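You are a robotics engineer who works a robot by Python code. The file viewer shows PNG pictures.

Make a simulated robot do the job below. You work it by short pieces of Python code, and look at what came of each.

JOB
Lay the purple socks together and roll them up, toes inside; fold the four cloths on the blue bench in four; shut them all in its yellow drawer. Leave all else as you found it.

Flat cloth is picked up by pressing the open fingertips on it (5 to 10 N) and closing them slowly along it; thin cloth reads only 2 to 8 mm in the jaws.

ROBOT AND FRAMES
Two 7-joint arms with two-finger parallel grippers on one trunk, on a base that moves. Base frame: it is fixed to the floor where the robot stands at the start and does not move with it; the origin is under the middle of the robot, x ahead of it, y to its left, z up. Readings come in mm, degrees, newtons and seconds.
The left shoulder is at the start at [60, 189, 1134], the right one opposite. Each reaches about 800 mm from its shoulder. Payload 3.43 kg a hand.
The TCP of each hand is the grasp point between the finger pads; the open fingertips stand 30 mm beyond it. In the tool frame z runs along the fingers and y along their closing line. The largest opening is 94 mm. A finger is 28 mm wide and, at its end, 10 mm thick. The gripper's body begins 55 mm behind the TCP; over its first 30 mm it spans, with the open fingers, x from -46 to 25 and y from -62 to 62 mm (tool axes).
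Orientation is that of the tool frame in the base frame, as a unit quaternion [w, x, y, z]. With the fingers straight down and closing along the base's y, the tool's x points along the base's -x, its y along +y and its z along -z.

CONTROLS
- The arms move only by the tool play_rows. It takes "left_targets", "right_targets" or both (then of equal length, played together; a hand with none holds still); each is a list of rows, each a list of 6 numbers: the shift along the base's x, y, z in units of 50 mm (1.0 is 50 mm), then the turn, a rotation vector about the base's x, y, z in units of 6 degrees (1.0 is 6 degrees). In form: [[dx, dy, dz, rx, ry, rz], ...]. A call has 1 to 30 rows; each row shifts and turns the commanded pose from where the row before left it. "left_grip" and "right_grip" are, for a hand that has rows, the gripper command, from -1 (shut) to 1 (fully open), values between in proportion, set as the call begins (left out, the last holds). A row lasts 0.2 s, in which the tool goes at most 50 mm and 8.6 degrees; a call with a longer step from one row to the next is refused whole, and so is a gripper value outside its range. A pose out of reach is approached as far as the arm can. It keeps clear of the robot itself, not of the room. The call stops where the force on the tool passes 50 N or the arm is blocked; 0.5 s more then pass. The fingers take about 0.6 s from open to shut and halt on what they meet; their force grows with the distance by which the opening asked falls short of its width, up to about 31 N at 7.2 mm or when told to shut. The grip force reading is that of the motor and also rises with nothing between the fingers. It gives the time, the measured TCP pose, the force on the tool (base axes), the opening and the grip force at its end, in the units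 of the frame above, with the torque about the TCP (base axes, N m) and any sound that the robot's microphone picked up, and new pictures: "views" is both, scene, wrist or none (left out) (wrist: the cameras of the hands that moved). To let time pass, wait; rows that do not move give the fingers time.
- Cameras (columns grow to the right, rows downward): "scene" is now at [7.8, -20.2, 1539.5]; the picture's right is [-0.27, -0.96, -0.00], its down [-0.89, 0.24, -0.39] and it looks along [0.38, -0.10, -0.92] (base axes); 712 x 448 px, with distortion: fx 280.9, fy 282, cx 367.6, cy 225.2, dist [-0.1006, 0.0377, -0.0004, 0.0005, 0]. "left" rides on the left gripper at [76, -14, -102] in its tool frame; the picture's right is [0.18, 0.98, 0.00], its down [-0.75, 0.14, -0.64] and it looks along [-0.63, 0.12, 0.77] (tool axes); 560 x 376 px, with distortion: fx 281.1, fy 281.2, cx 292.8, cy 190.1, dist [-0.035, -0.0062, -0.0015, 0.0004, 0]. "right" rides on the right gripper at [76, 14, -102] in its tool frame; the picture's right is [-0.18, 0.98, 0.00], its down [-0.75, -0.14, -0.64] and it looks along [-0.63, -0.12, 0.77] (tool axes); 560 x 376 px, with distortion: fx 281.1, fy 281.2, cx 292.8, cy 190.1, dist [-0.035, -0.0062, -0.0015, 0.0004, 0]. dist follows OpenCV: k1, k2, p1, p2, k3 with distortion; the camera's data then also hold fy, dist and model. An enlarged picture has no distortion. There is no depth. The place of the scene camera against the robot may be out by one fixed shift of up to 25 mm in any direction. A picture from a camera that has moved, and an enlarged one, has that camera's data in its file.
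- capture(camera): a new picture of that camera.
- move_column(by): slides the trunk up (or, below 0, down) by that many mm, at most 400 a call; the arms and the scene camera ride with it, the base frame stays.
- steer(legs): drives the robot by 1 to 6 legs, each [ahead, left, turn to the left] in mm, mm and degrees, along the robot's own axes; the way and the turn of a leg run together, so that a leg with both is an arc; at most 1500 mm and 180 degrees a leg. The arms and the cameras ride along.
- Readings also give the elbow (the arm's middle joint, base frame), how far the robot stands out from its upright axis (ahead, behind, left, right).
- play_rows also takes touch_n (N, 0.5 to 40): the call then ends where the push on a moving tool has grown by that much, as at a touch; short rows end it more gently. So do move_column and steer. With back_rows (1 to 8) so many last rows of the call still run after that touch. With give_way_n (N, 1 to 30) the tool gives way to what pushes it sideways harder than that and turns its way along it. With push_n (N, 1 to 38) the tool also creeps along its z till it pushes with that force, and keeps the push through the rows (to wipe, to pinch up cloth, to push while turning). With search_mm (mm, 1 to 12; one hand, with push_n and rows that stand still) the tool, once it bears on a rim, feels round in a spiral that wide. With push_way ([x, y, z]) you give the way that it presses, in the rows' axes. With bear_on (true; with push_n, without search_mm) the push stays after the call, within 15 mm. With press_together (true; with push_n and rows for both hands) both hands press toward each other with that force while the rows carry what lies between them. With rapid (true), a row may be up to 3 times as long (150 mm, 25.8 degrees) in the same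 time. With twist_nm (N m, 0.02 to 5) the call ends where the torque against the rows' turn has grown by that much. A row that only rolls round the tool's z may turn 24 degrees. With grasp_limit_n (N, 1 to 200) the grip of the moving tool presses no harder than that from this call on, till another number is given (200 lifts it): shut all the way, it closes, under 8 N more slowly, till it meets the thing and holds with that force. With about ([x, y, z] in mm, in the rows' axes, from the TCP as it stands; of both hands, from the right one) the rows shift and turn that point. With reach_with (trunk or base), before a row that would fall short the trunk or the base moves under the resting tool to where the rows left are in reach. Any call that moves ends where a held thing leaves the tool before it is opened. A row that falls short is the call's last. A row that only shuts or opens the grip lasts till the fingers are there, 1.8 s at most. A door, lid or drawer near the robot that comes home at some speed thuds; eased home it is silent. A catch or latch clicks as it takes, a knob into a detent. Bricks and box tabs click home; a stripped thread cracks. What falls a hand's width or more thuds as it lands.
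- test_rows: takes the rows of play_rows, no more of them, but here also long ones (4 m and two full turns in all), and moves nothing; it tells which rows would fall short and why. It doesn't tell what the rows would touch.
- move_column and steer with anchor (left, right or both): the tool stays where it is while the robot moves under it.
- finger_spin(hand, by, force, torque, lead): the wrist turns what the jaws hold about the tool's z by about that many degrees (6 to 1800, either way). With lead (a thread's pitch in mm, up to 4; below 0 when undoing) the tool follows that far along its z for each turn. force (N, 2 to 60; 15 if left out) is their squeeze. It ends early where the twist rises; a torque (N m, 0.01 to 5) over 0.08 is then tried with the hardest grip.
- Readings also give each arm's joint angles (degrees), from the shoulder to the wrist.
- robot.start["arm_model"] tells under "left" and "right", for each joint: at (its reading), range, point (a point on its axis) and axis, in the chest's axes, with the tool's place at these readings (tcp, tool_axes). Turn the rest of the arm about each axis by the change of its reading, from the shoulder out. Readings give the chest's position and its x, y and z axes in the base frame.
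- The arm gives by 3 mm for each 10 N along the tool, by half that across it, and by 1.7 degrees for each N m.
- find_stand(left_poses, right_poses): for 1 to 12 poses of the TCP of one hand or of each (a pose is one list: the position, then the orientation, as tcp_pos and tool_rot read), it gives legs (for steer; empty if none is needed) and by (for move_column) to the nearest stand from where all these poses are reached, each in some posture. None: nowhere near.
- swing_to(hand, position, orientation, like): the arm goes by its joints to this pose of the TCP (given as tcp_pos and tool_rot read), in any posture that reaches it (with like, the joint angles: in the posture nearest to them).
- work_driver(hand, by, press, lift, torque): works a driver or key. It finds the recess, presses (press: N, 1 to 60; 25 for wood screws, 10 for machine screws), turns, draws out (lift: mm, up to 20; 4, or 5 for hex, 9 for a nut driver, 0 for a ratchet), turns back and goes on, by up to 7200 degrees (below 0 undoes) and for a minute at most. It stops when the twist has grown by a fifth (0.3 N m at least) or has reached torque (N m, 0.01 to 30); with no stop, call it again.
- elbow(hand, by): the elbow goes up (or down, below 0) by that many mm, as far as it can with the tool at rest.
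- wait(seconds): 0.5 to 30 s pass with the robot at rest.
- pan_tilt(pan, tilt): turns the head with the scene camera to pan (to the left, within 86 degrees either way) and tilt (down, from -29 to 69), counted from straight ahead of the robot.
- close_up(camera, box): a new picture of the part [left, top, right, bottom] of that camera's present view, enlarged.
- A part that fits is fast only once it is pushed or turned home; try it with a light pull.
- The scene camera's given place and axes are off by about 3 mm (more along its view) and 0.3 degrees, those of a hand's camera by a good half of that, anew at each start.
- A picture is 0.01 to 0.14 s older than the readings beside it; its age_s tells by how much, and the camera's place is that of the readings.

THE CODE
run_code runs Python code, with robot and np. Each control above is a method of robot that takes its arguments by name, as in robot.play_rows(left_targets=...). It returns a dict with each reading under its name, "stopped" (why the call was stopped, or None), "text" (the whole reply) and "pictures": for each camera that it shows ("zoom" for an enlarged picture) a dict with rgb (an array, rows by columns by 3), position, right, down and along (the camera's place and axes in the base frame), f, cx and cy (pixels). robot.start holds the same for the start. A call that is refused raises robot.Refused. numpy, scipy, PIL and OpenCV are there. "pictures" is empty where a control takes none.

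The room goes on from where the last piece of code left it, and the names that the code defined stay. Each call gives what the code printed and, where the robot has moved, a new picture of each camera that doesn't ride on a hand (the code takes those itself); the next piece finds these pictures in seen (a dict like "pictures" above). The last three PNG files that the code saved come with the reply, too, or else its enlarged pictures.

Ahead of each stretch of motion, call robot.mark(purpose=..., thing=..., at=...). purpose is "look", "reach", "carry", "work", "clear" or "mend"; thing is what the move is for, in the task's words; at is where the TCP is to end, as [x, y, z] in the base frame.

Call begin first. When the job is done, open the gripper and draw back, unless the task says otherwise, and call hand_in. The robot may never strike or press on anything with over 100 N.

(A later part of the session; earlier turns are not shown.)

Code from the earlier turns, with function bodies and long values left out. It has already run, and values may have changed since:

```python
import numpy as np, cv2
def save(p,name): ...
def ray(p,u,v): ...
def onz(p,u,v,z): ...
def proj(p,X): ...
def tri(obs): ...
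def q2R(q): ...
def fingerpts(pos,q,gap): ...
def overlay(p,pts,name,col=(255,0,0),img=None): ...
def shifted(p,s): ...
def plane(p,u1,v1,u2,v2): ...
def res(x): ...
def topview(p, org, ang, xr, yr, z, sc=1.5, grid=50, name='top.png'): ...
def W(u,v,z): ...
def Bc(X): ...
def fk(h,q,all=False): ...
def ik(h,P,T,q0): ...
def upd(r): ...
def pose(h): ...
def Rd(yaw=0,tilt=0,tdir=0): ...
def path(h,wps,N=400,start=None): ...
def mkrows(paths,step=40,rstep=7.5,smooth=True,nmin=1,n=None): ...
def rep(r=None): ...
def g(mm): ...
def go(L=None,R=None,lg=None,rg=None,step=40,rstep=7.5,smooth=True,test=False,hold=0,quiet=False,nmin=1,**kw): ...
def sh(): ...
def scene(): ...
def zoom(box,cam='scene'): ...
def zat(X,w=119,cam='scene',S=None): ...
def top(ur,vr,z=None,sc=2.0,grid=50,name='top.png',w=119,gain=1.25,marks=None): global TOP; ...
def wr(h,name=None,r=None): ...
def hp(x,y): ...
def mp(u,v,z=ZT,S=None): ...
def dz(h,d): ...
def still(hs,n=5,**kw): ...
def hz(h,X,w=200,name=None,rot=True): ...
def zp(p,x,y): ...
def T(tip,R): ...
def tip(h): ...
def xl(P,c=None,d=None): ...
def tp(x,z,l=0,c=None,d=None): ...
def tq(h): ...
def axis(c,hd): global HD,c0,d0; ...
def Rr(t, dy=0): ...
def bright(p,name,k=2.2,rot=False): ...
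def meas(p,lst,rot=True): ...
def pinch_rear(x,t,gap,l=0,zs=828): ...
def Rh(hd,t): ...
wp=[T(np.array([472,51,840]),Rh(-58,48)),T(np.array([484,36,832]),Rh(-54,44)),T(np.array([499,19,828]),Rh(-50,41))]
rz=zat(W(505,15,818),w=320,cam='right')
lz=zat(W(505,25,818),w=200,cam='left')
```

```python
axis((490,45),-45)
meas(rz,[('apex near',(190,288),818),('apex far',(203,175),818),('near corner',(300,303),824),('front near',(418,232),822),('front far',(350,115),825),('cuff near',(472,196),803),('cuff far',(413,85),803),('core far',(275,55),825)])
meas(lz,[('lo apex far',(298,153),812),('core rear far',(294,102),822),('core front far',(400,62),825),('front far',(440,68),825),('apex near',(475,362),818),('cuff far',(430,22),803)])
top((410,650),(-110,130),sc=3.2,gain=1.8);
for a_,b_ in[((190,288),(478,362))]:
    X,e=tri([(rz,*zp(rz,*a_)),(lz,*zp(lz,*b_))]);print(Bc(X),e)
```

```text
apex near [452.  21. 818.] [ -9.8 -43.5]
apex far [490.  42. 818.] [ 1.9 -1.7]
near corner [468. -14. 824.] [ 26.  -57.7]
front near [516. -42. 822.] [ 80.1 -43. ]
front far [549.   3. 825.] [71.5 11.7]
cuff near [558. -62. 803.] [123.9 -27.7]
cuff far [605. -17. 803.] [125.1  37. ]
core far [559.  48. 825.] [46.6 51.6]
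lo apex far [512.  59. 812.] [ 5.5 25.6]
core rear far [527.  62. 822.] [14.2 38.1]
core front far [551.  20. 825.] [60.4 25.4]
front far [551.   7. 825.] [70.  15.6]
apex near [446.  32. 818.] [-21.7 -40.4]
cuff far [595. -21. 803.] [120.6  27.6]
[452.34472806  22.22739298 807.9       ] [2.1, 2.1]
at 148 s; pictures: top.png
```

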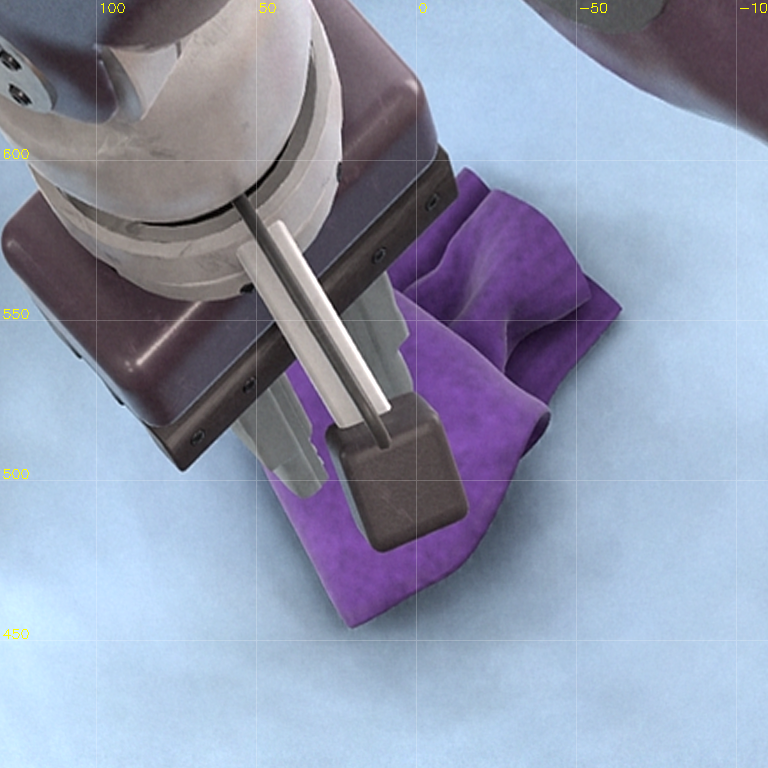

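```python
axis((489,44),-54)
robot.mark(purpose='work',thing='purple socks',at=T(tp(16,813,0),Rr(-17))[0].tolist())
pinch_rear(16,-17,48,zs=838)
```

```text
right tool F [-0.1 -1.3 -2.8] T [ 0.035 -0.053  0.006] load at y -12.4
[498.80459911  30.52319075 814.0885334 ] [16.7  0. ]
left: uvz [434.9 241.1 945.3] z[ 0.  0. -1.] y[-0.  1.  0.] F [-0.  -0.2 -0.1] gap 48.3 gf 0.0 q [24, 4, 38, 118, 0, 20, -24]
right: uvz [493.5  37.5 844.7] z[ 0.17 -0.24 -0.96] y[-0.56  0.77 -0.29] F [ 0.3 -0.1  4.9] gap 13.1 gf 13.2 q [-51, 42, 34, 76, -28, 36, 39]
t 155.2 stopped None
["right joints allow a turn about the tool's z of: [140.0, -210.0]"]
right tool F [-0.1 -1.7 -4.6] T [0.097 0.106 0.01 ] load at y -21.1
[498.62093197  30.36853342 816.00161183]
at 156 s; pictures: scene, a.png, b.png
```

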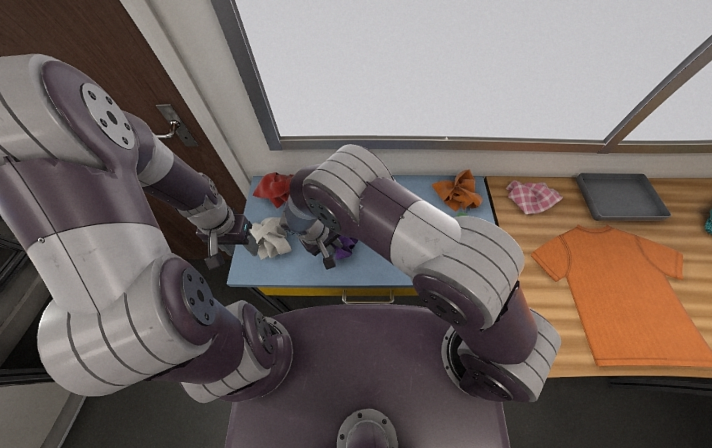

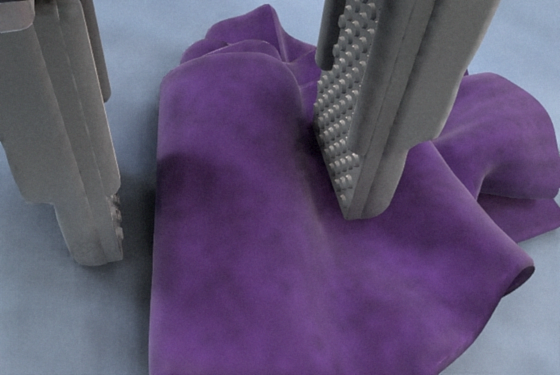

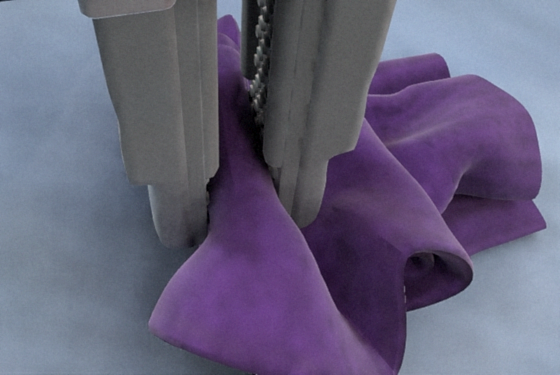

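```python
wp=[T(np.array([494,34,832]),Rh(-57,3)),T(np.array([486,36,847]),Rh(-63,28)),T(np.array([484,32,848]),Rh(-68,49))]
r=go(R=wp,step=14,rstep=6)
bright(zat(W(490,25,825),w=320,cam='right'),'a.png',1.6,True);top((400,620),(-110,130),sc=3.2,gain=1.8);bright(zat(W(490,35,822),w=200,cam='left'),'left.png',1.7,True)
```

```text
left: uvz [435.  240.9 945.2] z[ 0.  0. -1.] y[-0.  1.  0.] F [-0.1 -0.   0. ] gap 48.3 gf 0.0 q [25, 4, 38, 118, 0, 20, -24]
right: uvz [493.   10.4 865.9] z[-0.28  0.7  -0.66] y[-0.25  0.61  0.76] F [-1.3 -0.4  0.1] gap 11.6 gf 14.1 q [-18, 35, 52, 73, 70, 53, -65]
t 161.8 stopped None
["right joints allow a turn about the tool's z of: [240.0, -110.0]"]
at 162 s; pictures: scene, a.png, top.png, left.png
```

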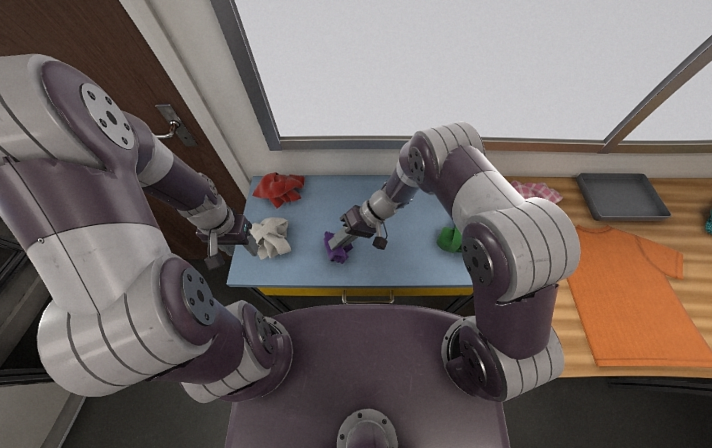

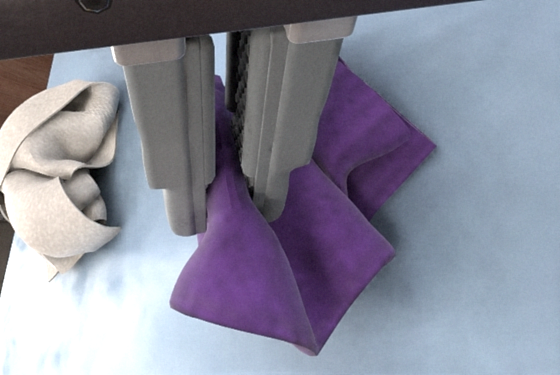

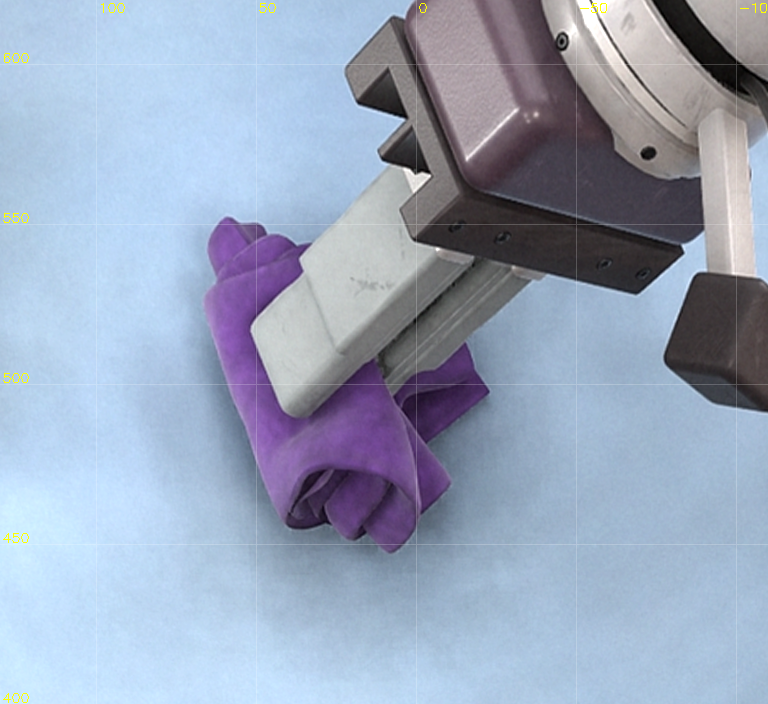

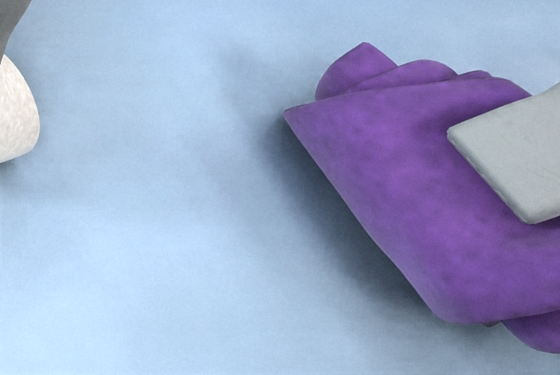

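```python
wp=[T(np.array([486,28,840]),Rh(-67,50)),T(np.array([494,11,834]),Rh(-66,49)),T(np.array([505,-12,831]),Rh(-66,47))]
r=go(R=wp,step=9,rstep=6)
bright(zat(W(505,-10,820),w=320,cam='right'),'a.png',1.6,True);top((400,620),(-130,110),sc=3.2,gain=1.8);bright(zat(W(505,0,820),w=200,cam='left'),'left.png',1.7,True)
```

```text
left: uvz [435.3 240.8 945.2] z[ 0.  0. -1.] y[-0.  1.  0.] F [-0.2 -0.2 -0.3] gap 48.3 gf 0.1 q [25, 3, 39, 117, 0, 20, -24]
right: uvz [513.4 -32.  851.3] z[-0.3   0.67 -0.68] y[-0.28  0.62  0.73] F [-1.1 -0.6  0.4] gap 11.6 gf 14.0 q [-12, 41, 46, 72, 62, 55, -65]
t 163.4 stopped None
["right joints allow a turn about the tool's z of: [240.0, -110.0]"]
at 167 s; pictures: scene, a.png, top.png, left.png
```

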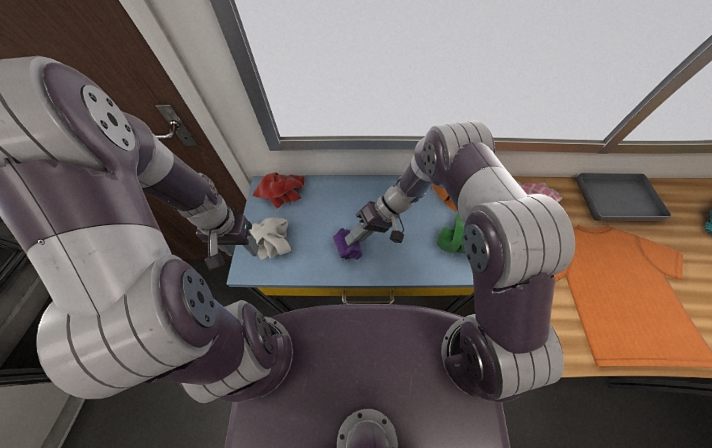

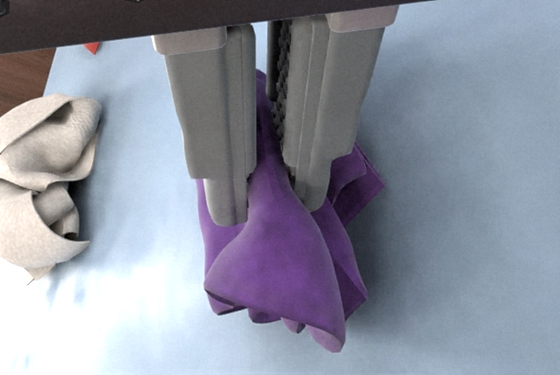

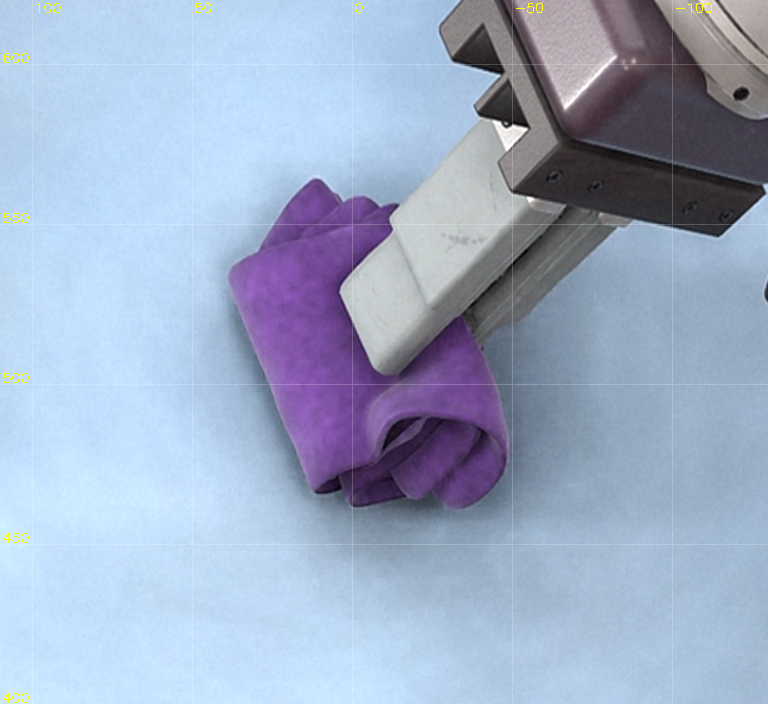

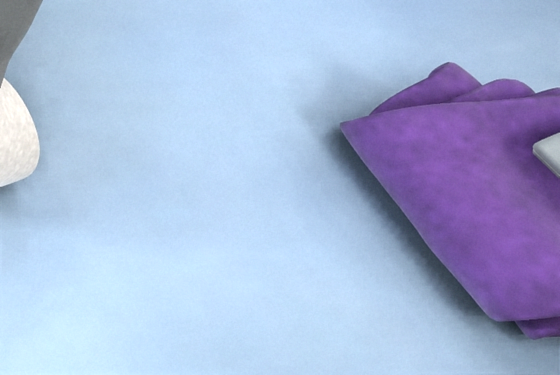

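```python
r=go(R=[T(np.array([509,-22,830]),Rh(-66,46))],step=8,quiet=True)
robot.mark(purpose='clear',thing='purple socks',at=W(480,-140,900).tolist())
r=go(R=[T(np.array([510,-25,832]),Rh(-66,46))],rg=26,hold=3,quiet=True)
bright(zat(W(505,-15,820),w=320,cam='right'),'b.png',1.6,True)
r=go(R=[T(np.array([520,-48,856]),Rh(-68,42)),T(np.array([490,-110,880]),Rh(-85,15))],step=25)
rz=zat(W(505,-15,818),w=260,cam='right');bright(rz,'a.png',1.6,True);bright(zat(W(505,-15,818),w=60),'z.png',2)
lz=zat(W(505,-10,818),w=200,cam='left');bright(lz,'left.png',1.7,True)
```

```text
left: uvz [435.  240.8 945.3] z[ 0.  0. -1.] y[-0.  1.  0.] F [-0.4  0.   0. ] gap 48.3 gf 0.1 q [24, 3, 39, 117, 0, 20, -24]
right: uvz [ 491.  -117.9  909. ] z[-0.02  0.26 -0.96] y[-0.09  0.96  0.26] F [-0.3 -0.   0.1] gap 25.6 gf 0.1 q [-14, 14, 44, 103, 42, 23, -30]
t 171.9 stopped None
["right joints allow a turn about the tool's z of: [220.0, -160.0]"]
at 172 s; pictures: scene, a.png, z.png, left.png
```

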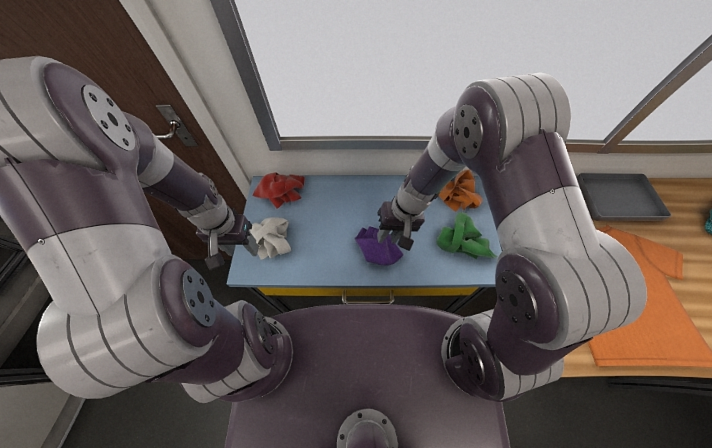

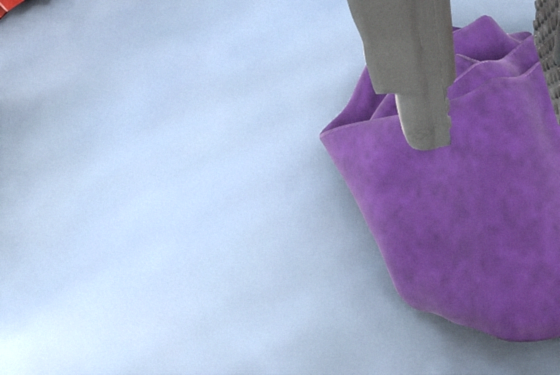

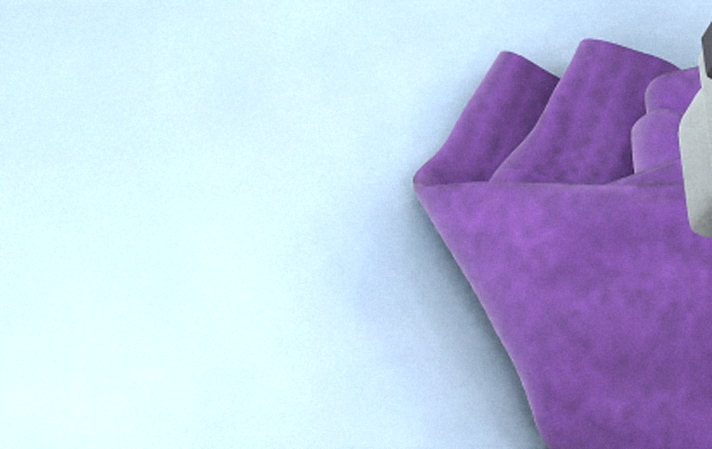

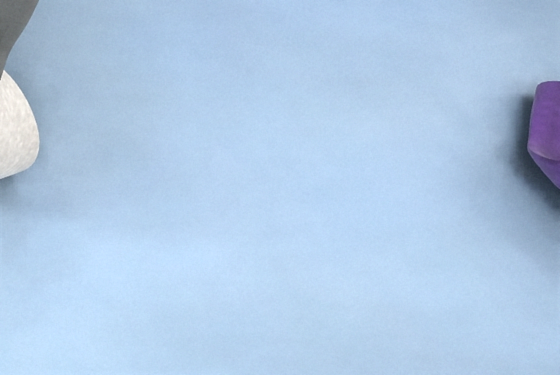

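```python
top((400,620),(-220,20),sc=3.2,gain=1.8);
bright(zat(W(490,-100,818),w=360,cam='right'),'a.png',1.6,True)
bright(zat(W(490,-100,818),w=200,cam='left'),'left.png',1.6,True)
```

```text
at 172 s; pictures: top.png, a.png, left.png
```

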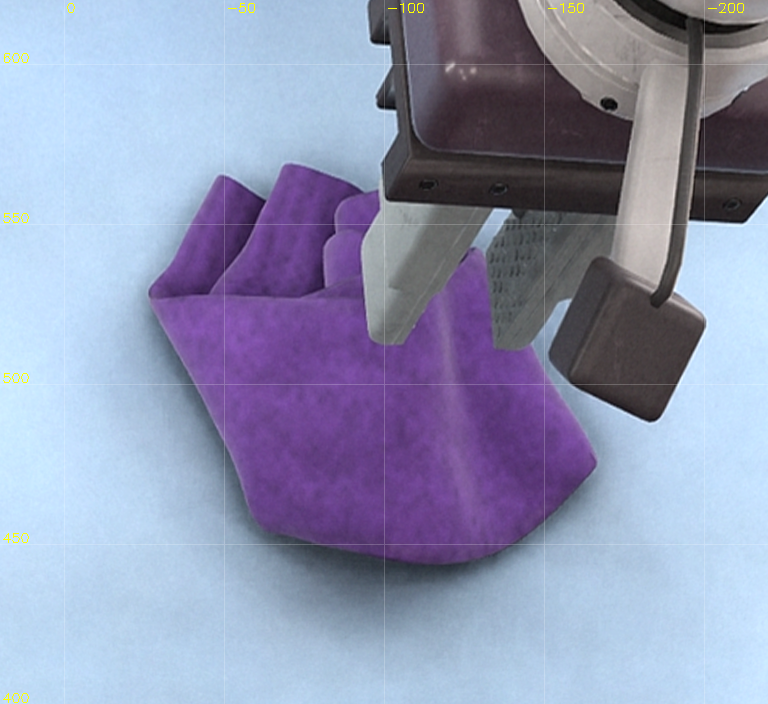

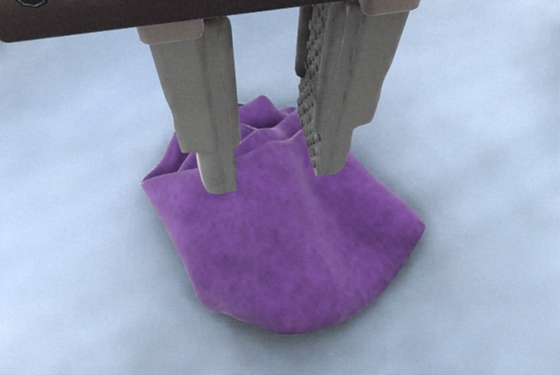

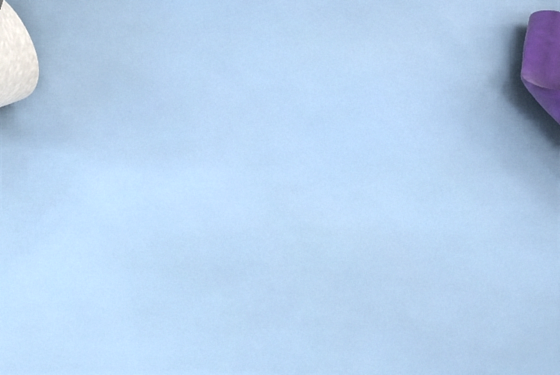

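```python
axis((495,-43),-67)
robot.mark(purpose='mend',thing='purple socks',at=T(tp(17,808,0),Rr(-9))[0].tolist())
go(R=[T(tp(25,865,0),Rr(-5))],rg=46,step=30,quiet=True)
pinch_rear(17,-9,46,zs=826)
```

```text
right tool F [-0.7 -0.4 -2.5] T [ 0.058  0.052 -0.008] load at y -23.5
[501.97411478 -59.09864544 810.27473768] [17.5  0.1]
left: uvz [435.1 241.1 945.3] z[ 0.  0. -1.] y[-0.  1.  0.] F [-0.3 -0.1 -0.2] gap 48.3 gf 0.0 q [24, 3, 39, 117, 0, 20, -24]
right: uvz [499.9 -55.2 840. ] z[ 0.06 -0.14 -0.99] y[-0.39  0.91 -0.16] F [ 0.8 -1.1  4.7] gap 7.0 gf 21.6 q [-37, 37, 32, 93, -24, 22, 36]
t 179.8 stopped None
["right joints allow a turn about the tool's z of: [140.0, -210.0]"]
right tool F [-0.3 -2.  -4.4] T [ 0.095  0.111 -0.027] load at y -21.4
[501.61538321 -59.49564938 810.36482949]
at 181 s; pictures: scene, a.png, b.png
```

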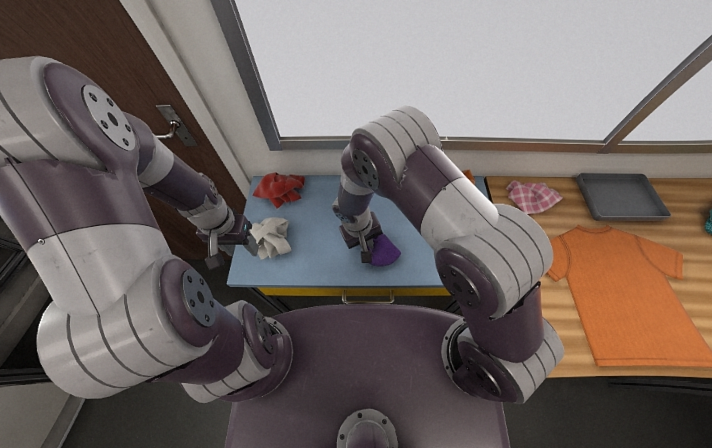

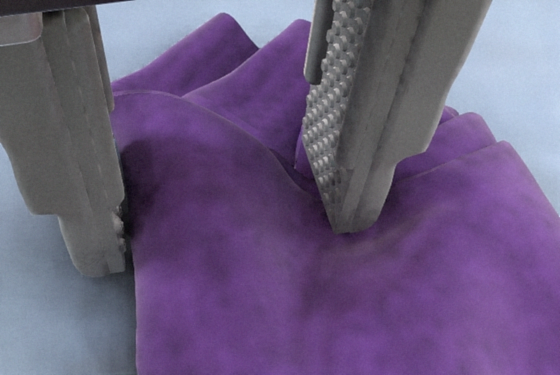

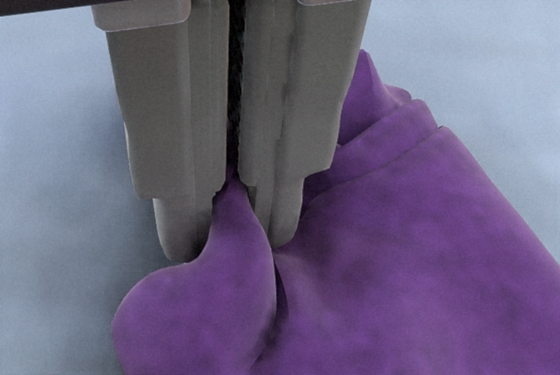

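```python
wp=[T(np.array([495,-40,818]),Rh(-72,-3)),T(np.array([480,80,822]),Rh(-90,0)),T(np.array([480,75,860]),Rh(-90,0)),T(np.array([480,35,905]),Rh(-90,0)),T(np.array([480,20,945]),Rh(-90,0))]
r=go(R=wp,step=25,rstep=6)
bright(zat(W(480,20,860),w=420,cam='right'),'a.png',1.6,True);bright(zat(W(480,20,860),w=110),'z.png',2);bright(zat(W(480,20,830),w=300,cam='left'),'left.png',1.6,True)
```

```text
left: uvz [435.1 241.1 945.2] z[ 0.  0. -1.] y[-0.  1.  0.] F [-0.1  0.1 -0.1] gap 48.3 gf 0.1 q [24, 3, 39, 117, 0, 20, -24]
right: uvz [480.3  20.1 973.6] z[ 0. -0. -1.] y[ 0.  1. -0.] F [-0.   0.3 -0.2] gap 6.8 gf 20.7 q [-43, 24, 22, 97, 0, 38, 44]
t 186.5 stopped None
["right joints allow a turn about the tool's z of: [130.0, -210.0]"]
at 187 s; pictures: scene, a.png, z.png, left.png
```

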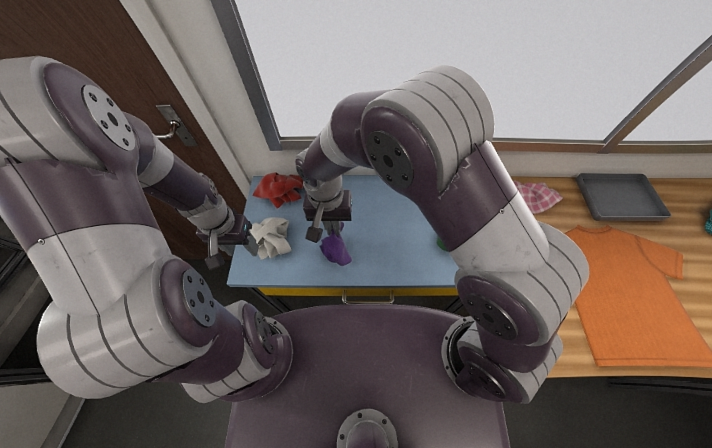

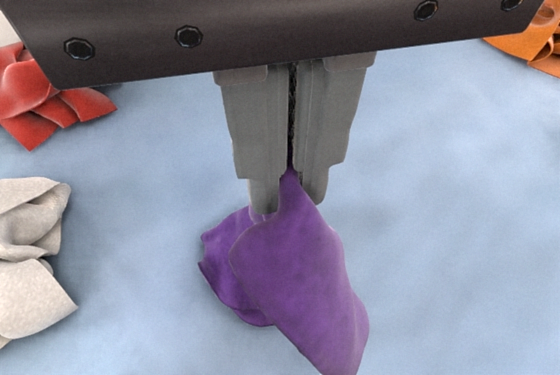

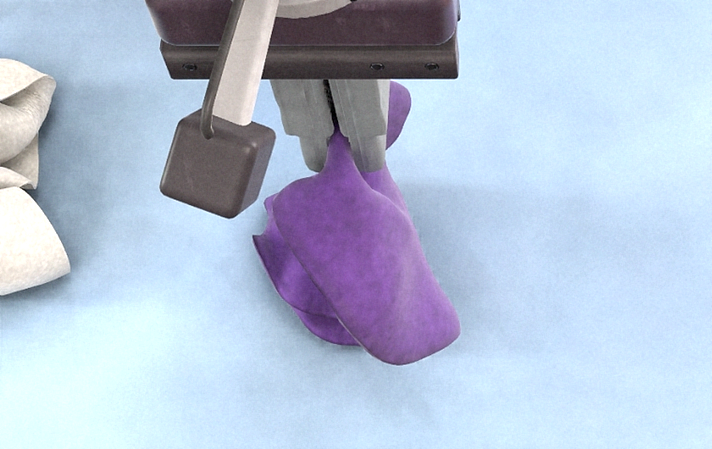

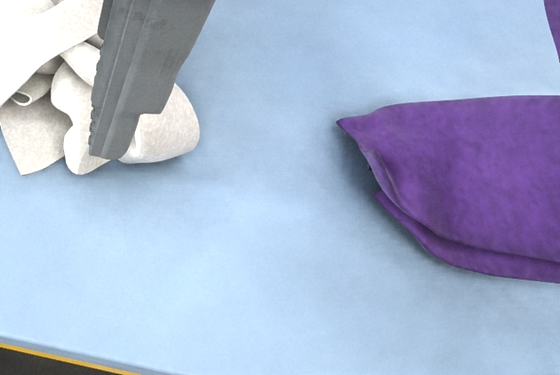

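```python
wr('left');bright(zat(W(480,30,860),w=70),'z.png',2.2);bright(zat(W(470,30,830),w=230,cam='right'),'a.png',1.8,True)
```

```text
at 187 s; pictures: left.png, z.png, a.png
```

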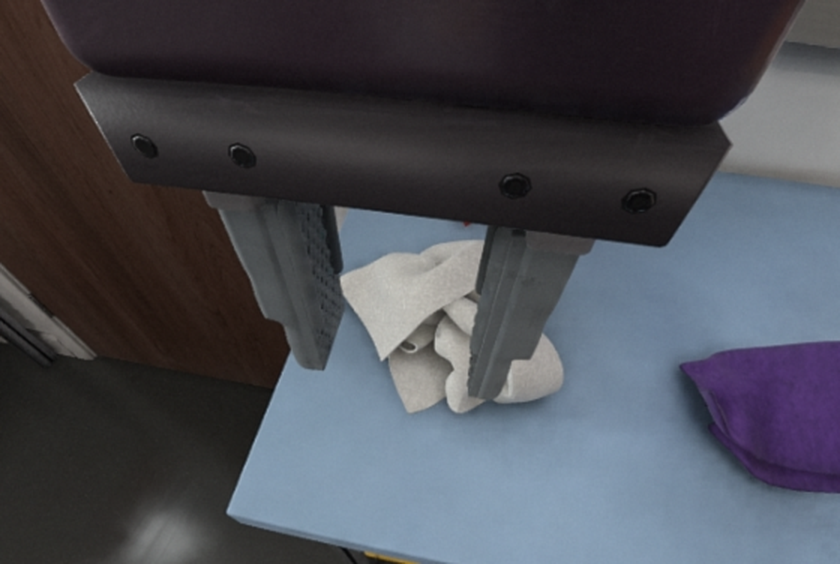

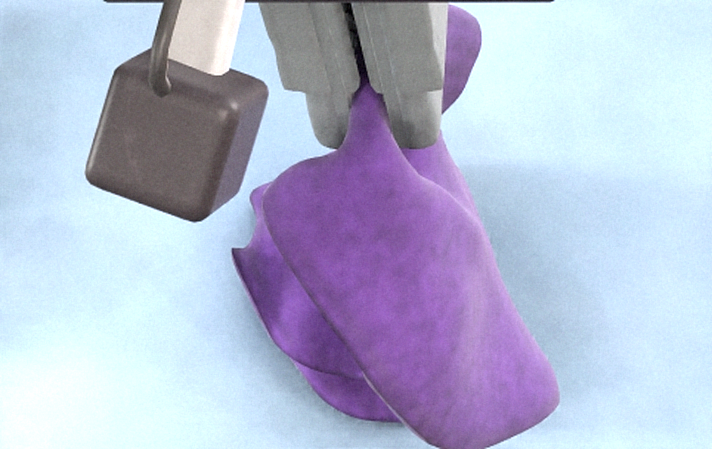

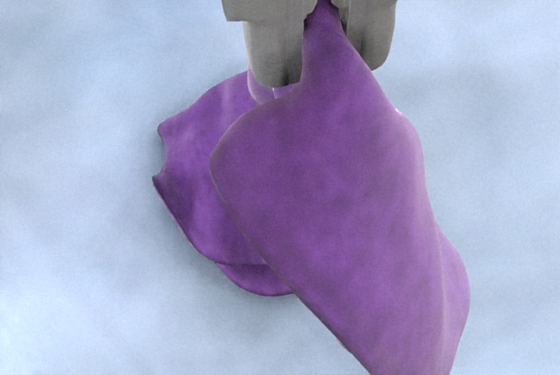

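```python
wp=[T(np.array([484,-30,925]),Rh(-88,0)),T(np.array([497,-100,880]),Rh(-80,0)),T(np.array([512,-150,835]),Rh(-70,0))]
r=go(R=wp,step=25,rstep=6)
top((390,640),(-240,130),sc=2.6,gain=1.8);bright(zat(W(490,-100,820),w=500,cam='right'),'a.png',1.6,True)
```

```text
left: uvz [434.8 240.9 945.3] z[ 0.  0. -1.] y[-0.  1.  0.] F [-0.3 -0.  -0.1] gap 48.3 gf 0.0 q [25, 3, 39, 117, 0, 20, -24]
right: uvz [ 511.3 -150.5  865.3] z[-0.  0. -1.] y[-0.34  0.94  0.01] F [-0.1  0.5 -0.8] gap 6.8 gf 20.5 q [-17, 28, 34, 103, 1, 15, -4]
t 189.5 stopped None
["right joints allow a turn about the tool's z of: [170.0, -170.0]"]
at 190 s; pictures: scene, top.png, a.png
```

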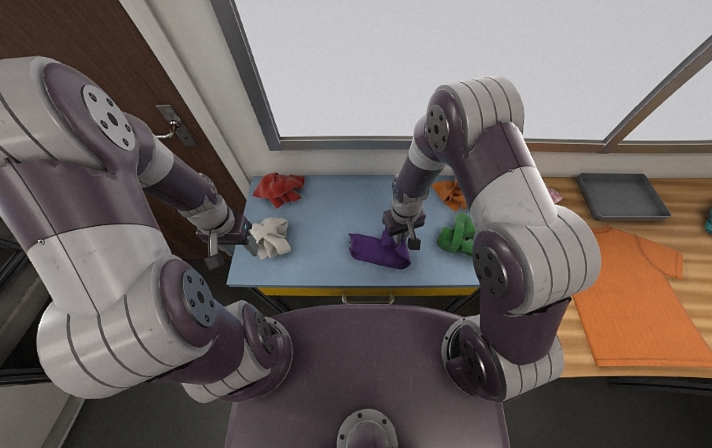

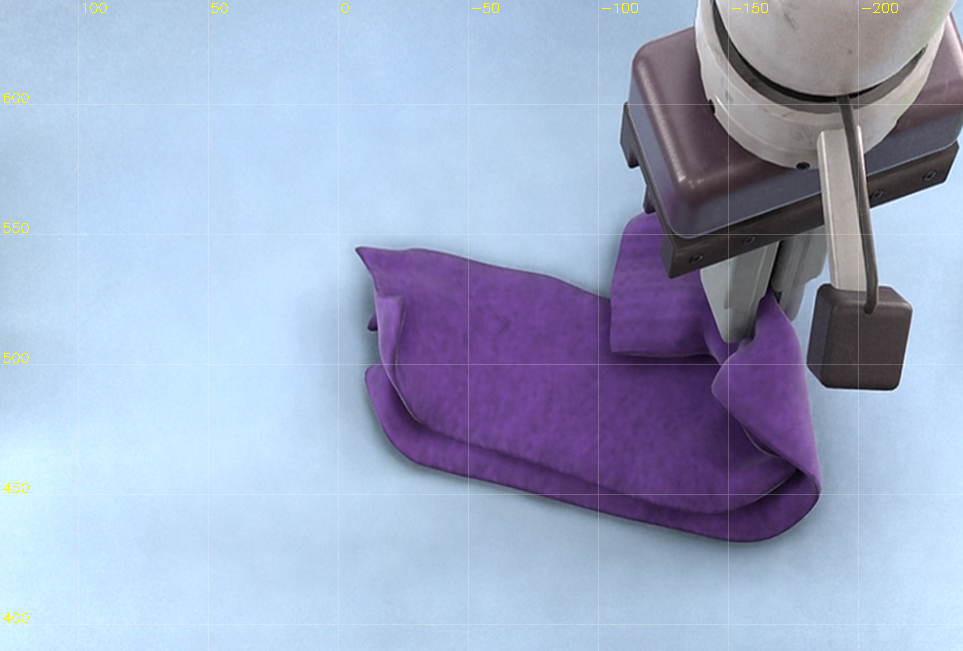

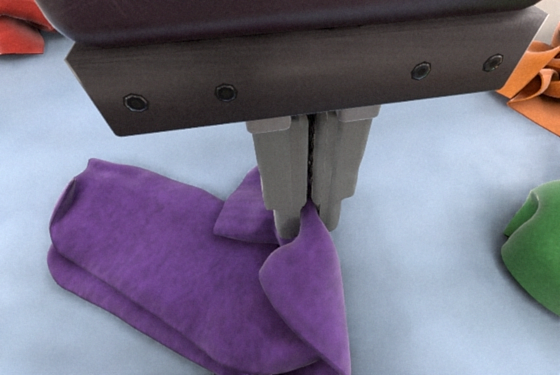

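```python
axis((508,-14),-102)
robot.mark(purpose='reach',thing='purple socks',at=T(tp(10,802,0),Rr(-6))[0].tolist())
r=go(L=[T(np.array([470,120,890]),Rr(0)),T(tp(5,838,0),Rr(-6))],lg=38,step=35)
lz=zat(W(*tp(10,803,0)),w=220,cam='left');bright(lz,'left.png',1.8,True);rz=zat(W(*tp(10,805,0)),w=130,cam='right');bright(rz,'a.png',1.8,True)
```

```text
left: uvz [507.1 -16.3 868.3] z[-0.02 -0.1  -1.  ] y[ 0.2   0.97 -0.1 ] F [-0.1 -0.  -0.3] gap 37.6 gf 0.1 q [-21, 25, 41, 96, 18, 18, -7]
right: uvz [ 511.8 -150.7  865.2] z[-0.  0. -1.] y[-0.35  0.94  0.  ] F [ 0.2  0.2 -0.5] gap 6.8 gf 20.6 q [-17, 28, 34, 103, 1, 15, -4]
t 191.9 stopped None
["left joints allow a turn about the tool's z of: [170.0, -190.0]"]
at 192 s; pictures: scene, left.png, a.png
```

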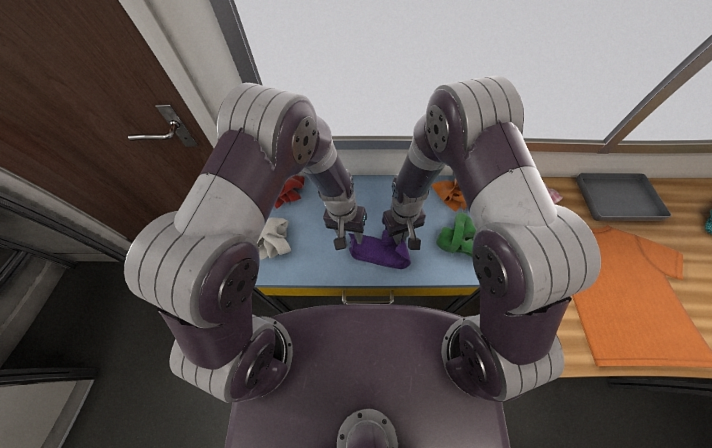

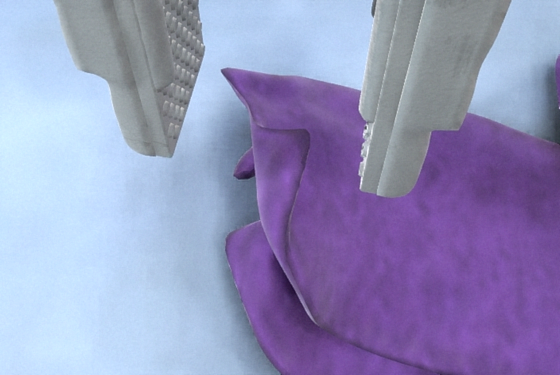

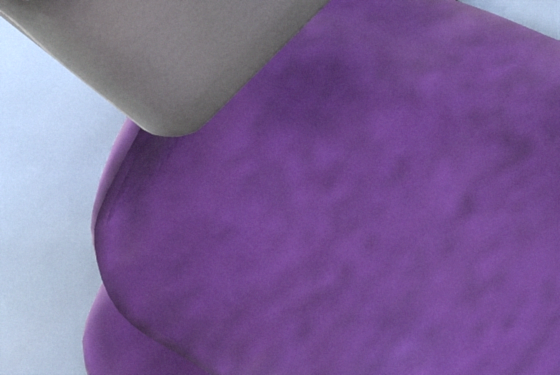

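```python
meas(lz,[('up far spike',(222,70),808),('up edge',(255,170),808),('up near',(317,323),803),('lo near tip',(228,237),802),('lo spike',(236,175),799),('lo edge',(280,372),800),('up far edge',(450,118),802)])
```

```text
up far spike [536.  -9. 808.] [-11.2  26.6]
up edge [507. -18. 808.] [ 3.7 -0.1]
up near [473. -32. 803.] [ 24.9 -30.7]
lo near tip [492. -11. 802.] [  0.8 -15.8]
lo spike [510. -13. 799.] [-1.1  1.6]
lo edge [463. -24. 800.] [ 18.6 -41.6]
up far edge [527. -73. 802.] [53.7 30.9]
at 192 s; pictures: none, as the robot has not moved
```

```python
r=go(L=[T(tp(15,812,-4),Rr(-5.5))],step=15,quiet=True)
r=go(L=[T(tp(15,794,-4),Rr(-5.5))],step=5,touch_n=3,quiet=True)
r=still(['left'],3,push_n=7,quiet=True);tq('left');print(tip('left'))
bright(zat(W(*tp(20,803,-4)),w=240,cam='left'),'a.png',1.8,True)
r=still(['left'],6,push_n=7,lg=0,grasp_limit_n=15);tq('left');print(tip('left'))
bright(zat(W(*tp(20,803,-4)),w=240,cam='left'),'b.png',1.8,True)
```

```text
left tool F [ 0.7 -0.8 -7.2] T [-0.139  0.006 -0.01 ] load at y 19.4
[501.83559019 -28.53383504 800.74256623]
left: uvz [502.7 -25.8 830.6] z[-0.02 -0.1  -0.99] y[ 0.2   0.97 -0.1 ] F [ 0.7 -1.6  7.2] gap 5.9 gf 15.7 q [-23, 30, 44, 91, 24, 14, -12]
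right: uvz [ 512.  -151.1  865.3] z[-0.  0. -1.] y[-0.35  0.94  0.01] F [ 0.1  0.1 -0.6] gap 6.8 gf 21.0 q [-17, 28, 34, 102, 1, 15, -4]
t 197.8 stopped None
["left joints allow a turn about the tool's z of: [170.0, -210.0]"]
left tool F [-1.1 -2.2 -7. ] T [ 0.081 -0.04   0.004] load at y -11.6
[502.11911949 -28.83136707 800.76001999]
at 198 s; pictures: scene, a.png, b.png
```

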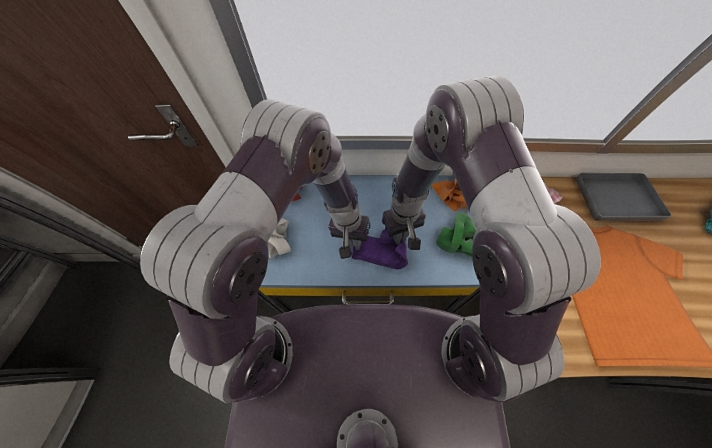

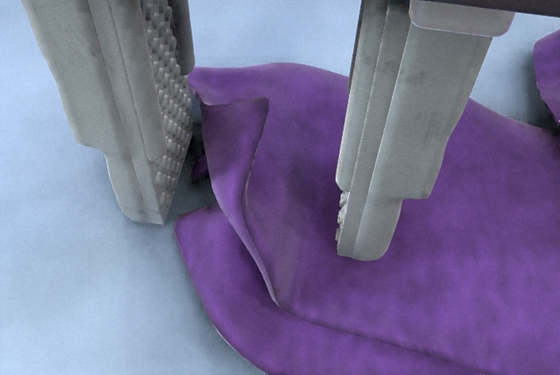

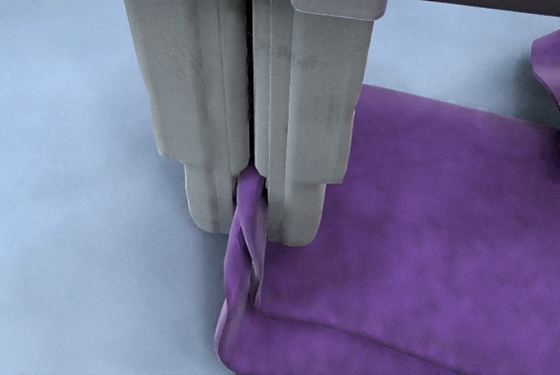

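```python
r=go(L=[T(np.array([500,-15,809]),Rh(-102,-3)),T(np.array([488,80,809]),Rh(-102,0))],R=[T(np.array([514,-148,834]),Rh(-68,0)),T(np.array([535,-108,824]),Rh(-52,10))],step=20)
top((390,640),(-220,140),sc=2.6,gain=1.8);bright(zat(W(500,-80,812),w=480,cam='right'),'a.png',1.6,True);bright(zat(W(480,30,805),w=400,cam='left'),'left.png',1.6,True)
```

```text
left: uvz [488.3  79.2 836.9] z[ 0.   -0.01 -1.  ] y[ 0.21  0.98 -0.01] F [  2.5 -11.5   0. ] gap 5.9 gf 16.4 q [-9, 26, 43, 104, 4, 7, -7]
right: uvz [ 538.3 -108.3  853.7] z[-0.11  0.14 -0.98] y[-0.6   0.78  0.18] F [-2.7 11.4 -0.2] gap 7.2 gf 21.3 q [-17, 36, 33, 90, 22, 27, -41]
t 199.5 stopped None
["left joints allow a turn about the tool's z of: [330.0, -170.0]", "right joints allow a turn about the tool's z of: [210.0, -130.0]"]
at 200 s; pictures: scene, top.png, a.png, left.png
```

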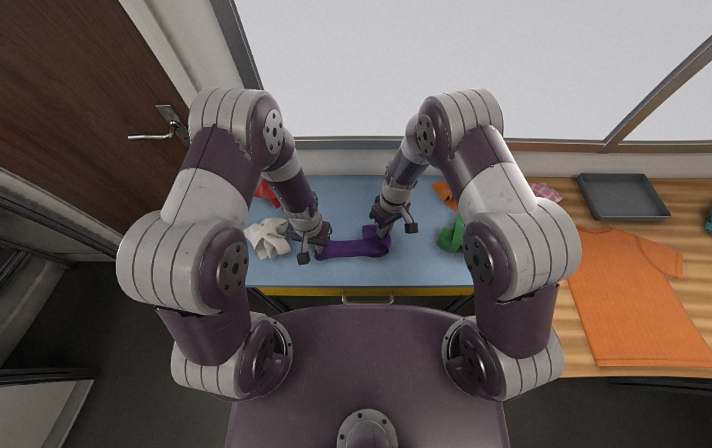

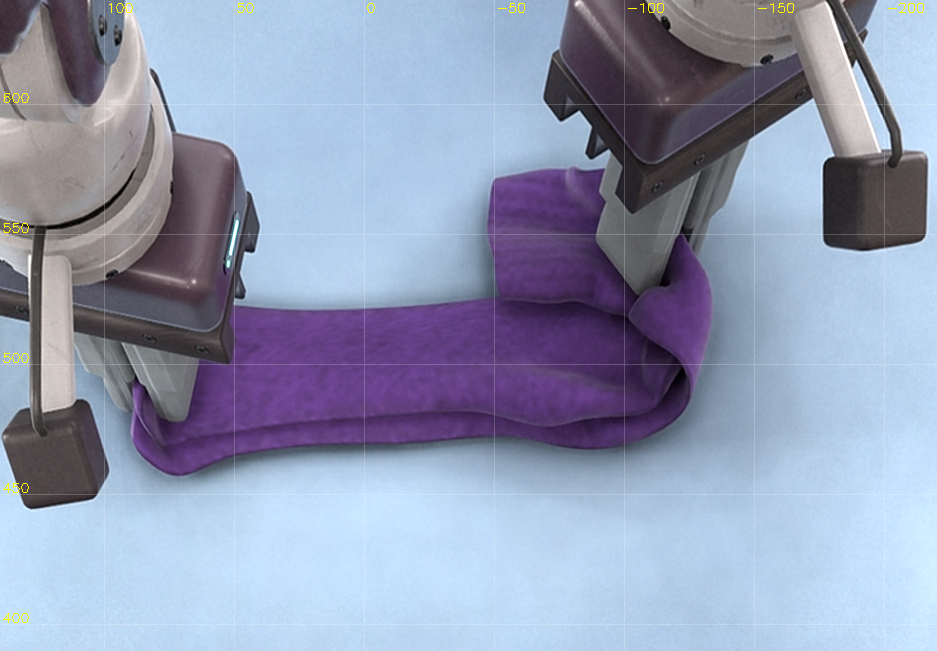

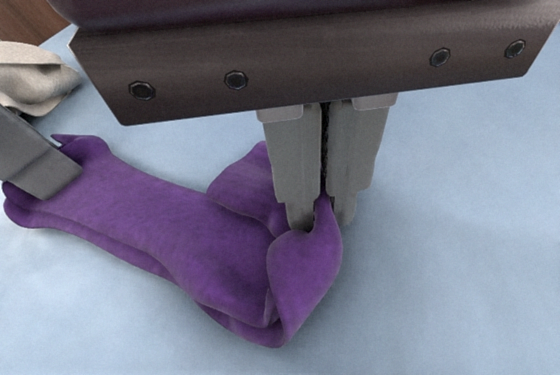

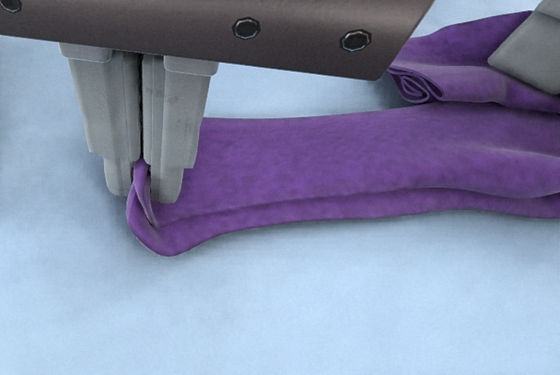

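```python
r=go(L=[T(np.array([489,66,807]),Rh(-98,0))],step=20)
bright(zat(W(545,-60,815),w=120,cam='left'),'left.png',2.0,True);bright(zat(W(530,-90,815),w=60),'z.png',2.2);bright(zat(W(535,-90,815),w=260,cam='right'),'a.png',1.8,True)
```

```text
left: uvz [488.2  66.3 837.3] z[-0.    0.01 -1.  ] y[0.14 0.99 0.01] F [ 1.  -5.6  0.1] gap 5.5 gf 15.5 q [-12, 27, 42, 103, -3, 8, 7]
right: uvz [ 538.8 -110.3  853.8] z[-0.1   0.14 -0.98] y[-0.6   0.78  0.18] F [-1.3  5.2 -0.6] gap 7.0 gf 20.9 q [-17, 36, 33, 90, 21, 27, -41]
t 200.8 stopped None
["left joints allow a turn about the tool's z of: [270.0, -160.0]"]
at 202 s; pictures: scene, left.png, z.png, a.png
```

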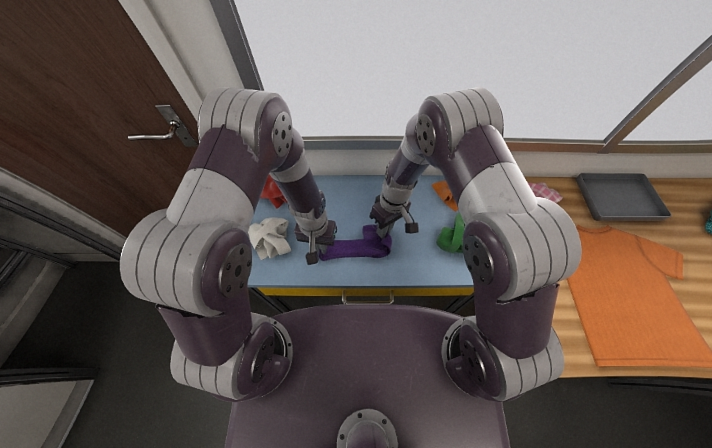

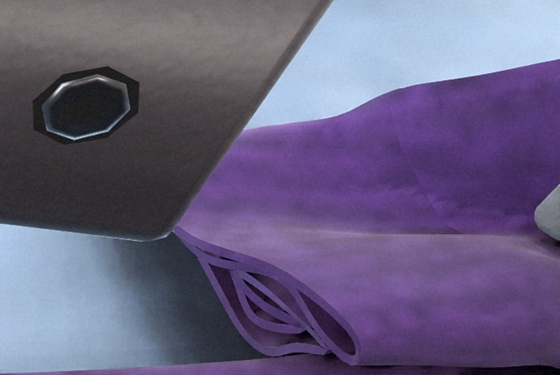

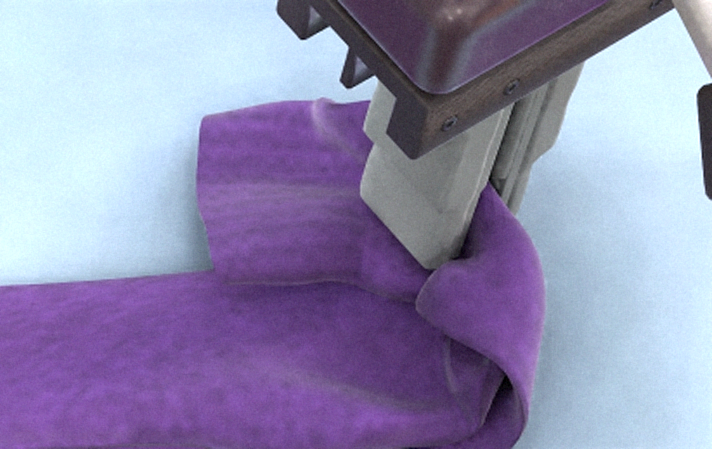

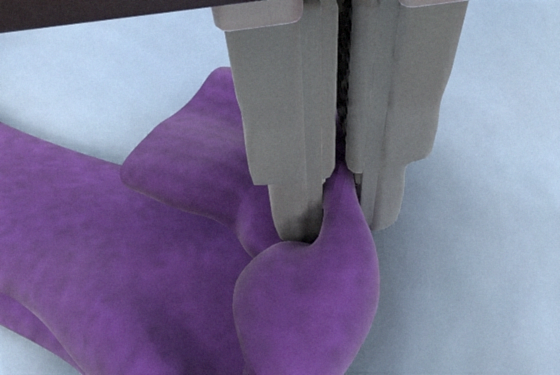

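```python
r=go(L=[T(np.array([488,60,806]),Rh(-100,0))],R=[T(np.array([535,-100,826]),Rh(-58,42))],step=15,rstep=6)
bright(zat(W(535,-90,820),w=300,cam='right'),'a.png',1.8,True)
r=go(R=[T(np.array([537,-103,836]),Rh(-58,42))],rg=44,hold=3,quiet=True)
bright(zat(W(535,-90,820),w=330,cam='right'),'b.png',1.8,True);top((390,640),(-220,140),sc=2.6,gain=1.8);
```

```text
left: uvz [487.9  60.8 835.6] z[-0.    0.01 -1.  ] y[0.17 0.99 0.01] F [ 0.1 -1.2 -0.1] gap 5.5 gf 14.5 q [-13, 27, 42, 103, -3, 8, 7]
right: uvz [ 545.1 -118.2  847.7] z[-0.35  0.56 -0.75] y[-0.4   0.63  0.66] F [-1.4  0.1 -0.2] gap 6.7 gf 20.3 q [-2, 53, 23, 80, 44, 56, -66]
t 204.3 stopped None
["left joints allow a turn about the tool's z of: [300.0, -160.0]", "right joints allow a turn about the tool's z of: [240.0, -100.0]"]
at 206 s; pictures: scene, a.png, b.png, top.png
```

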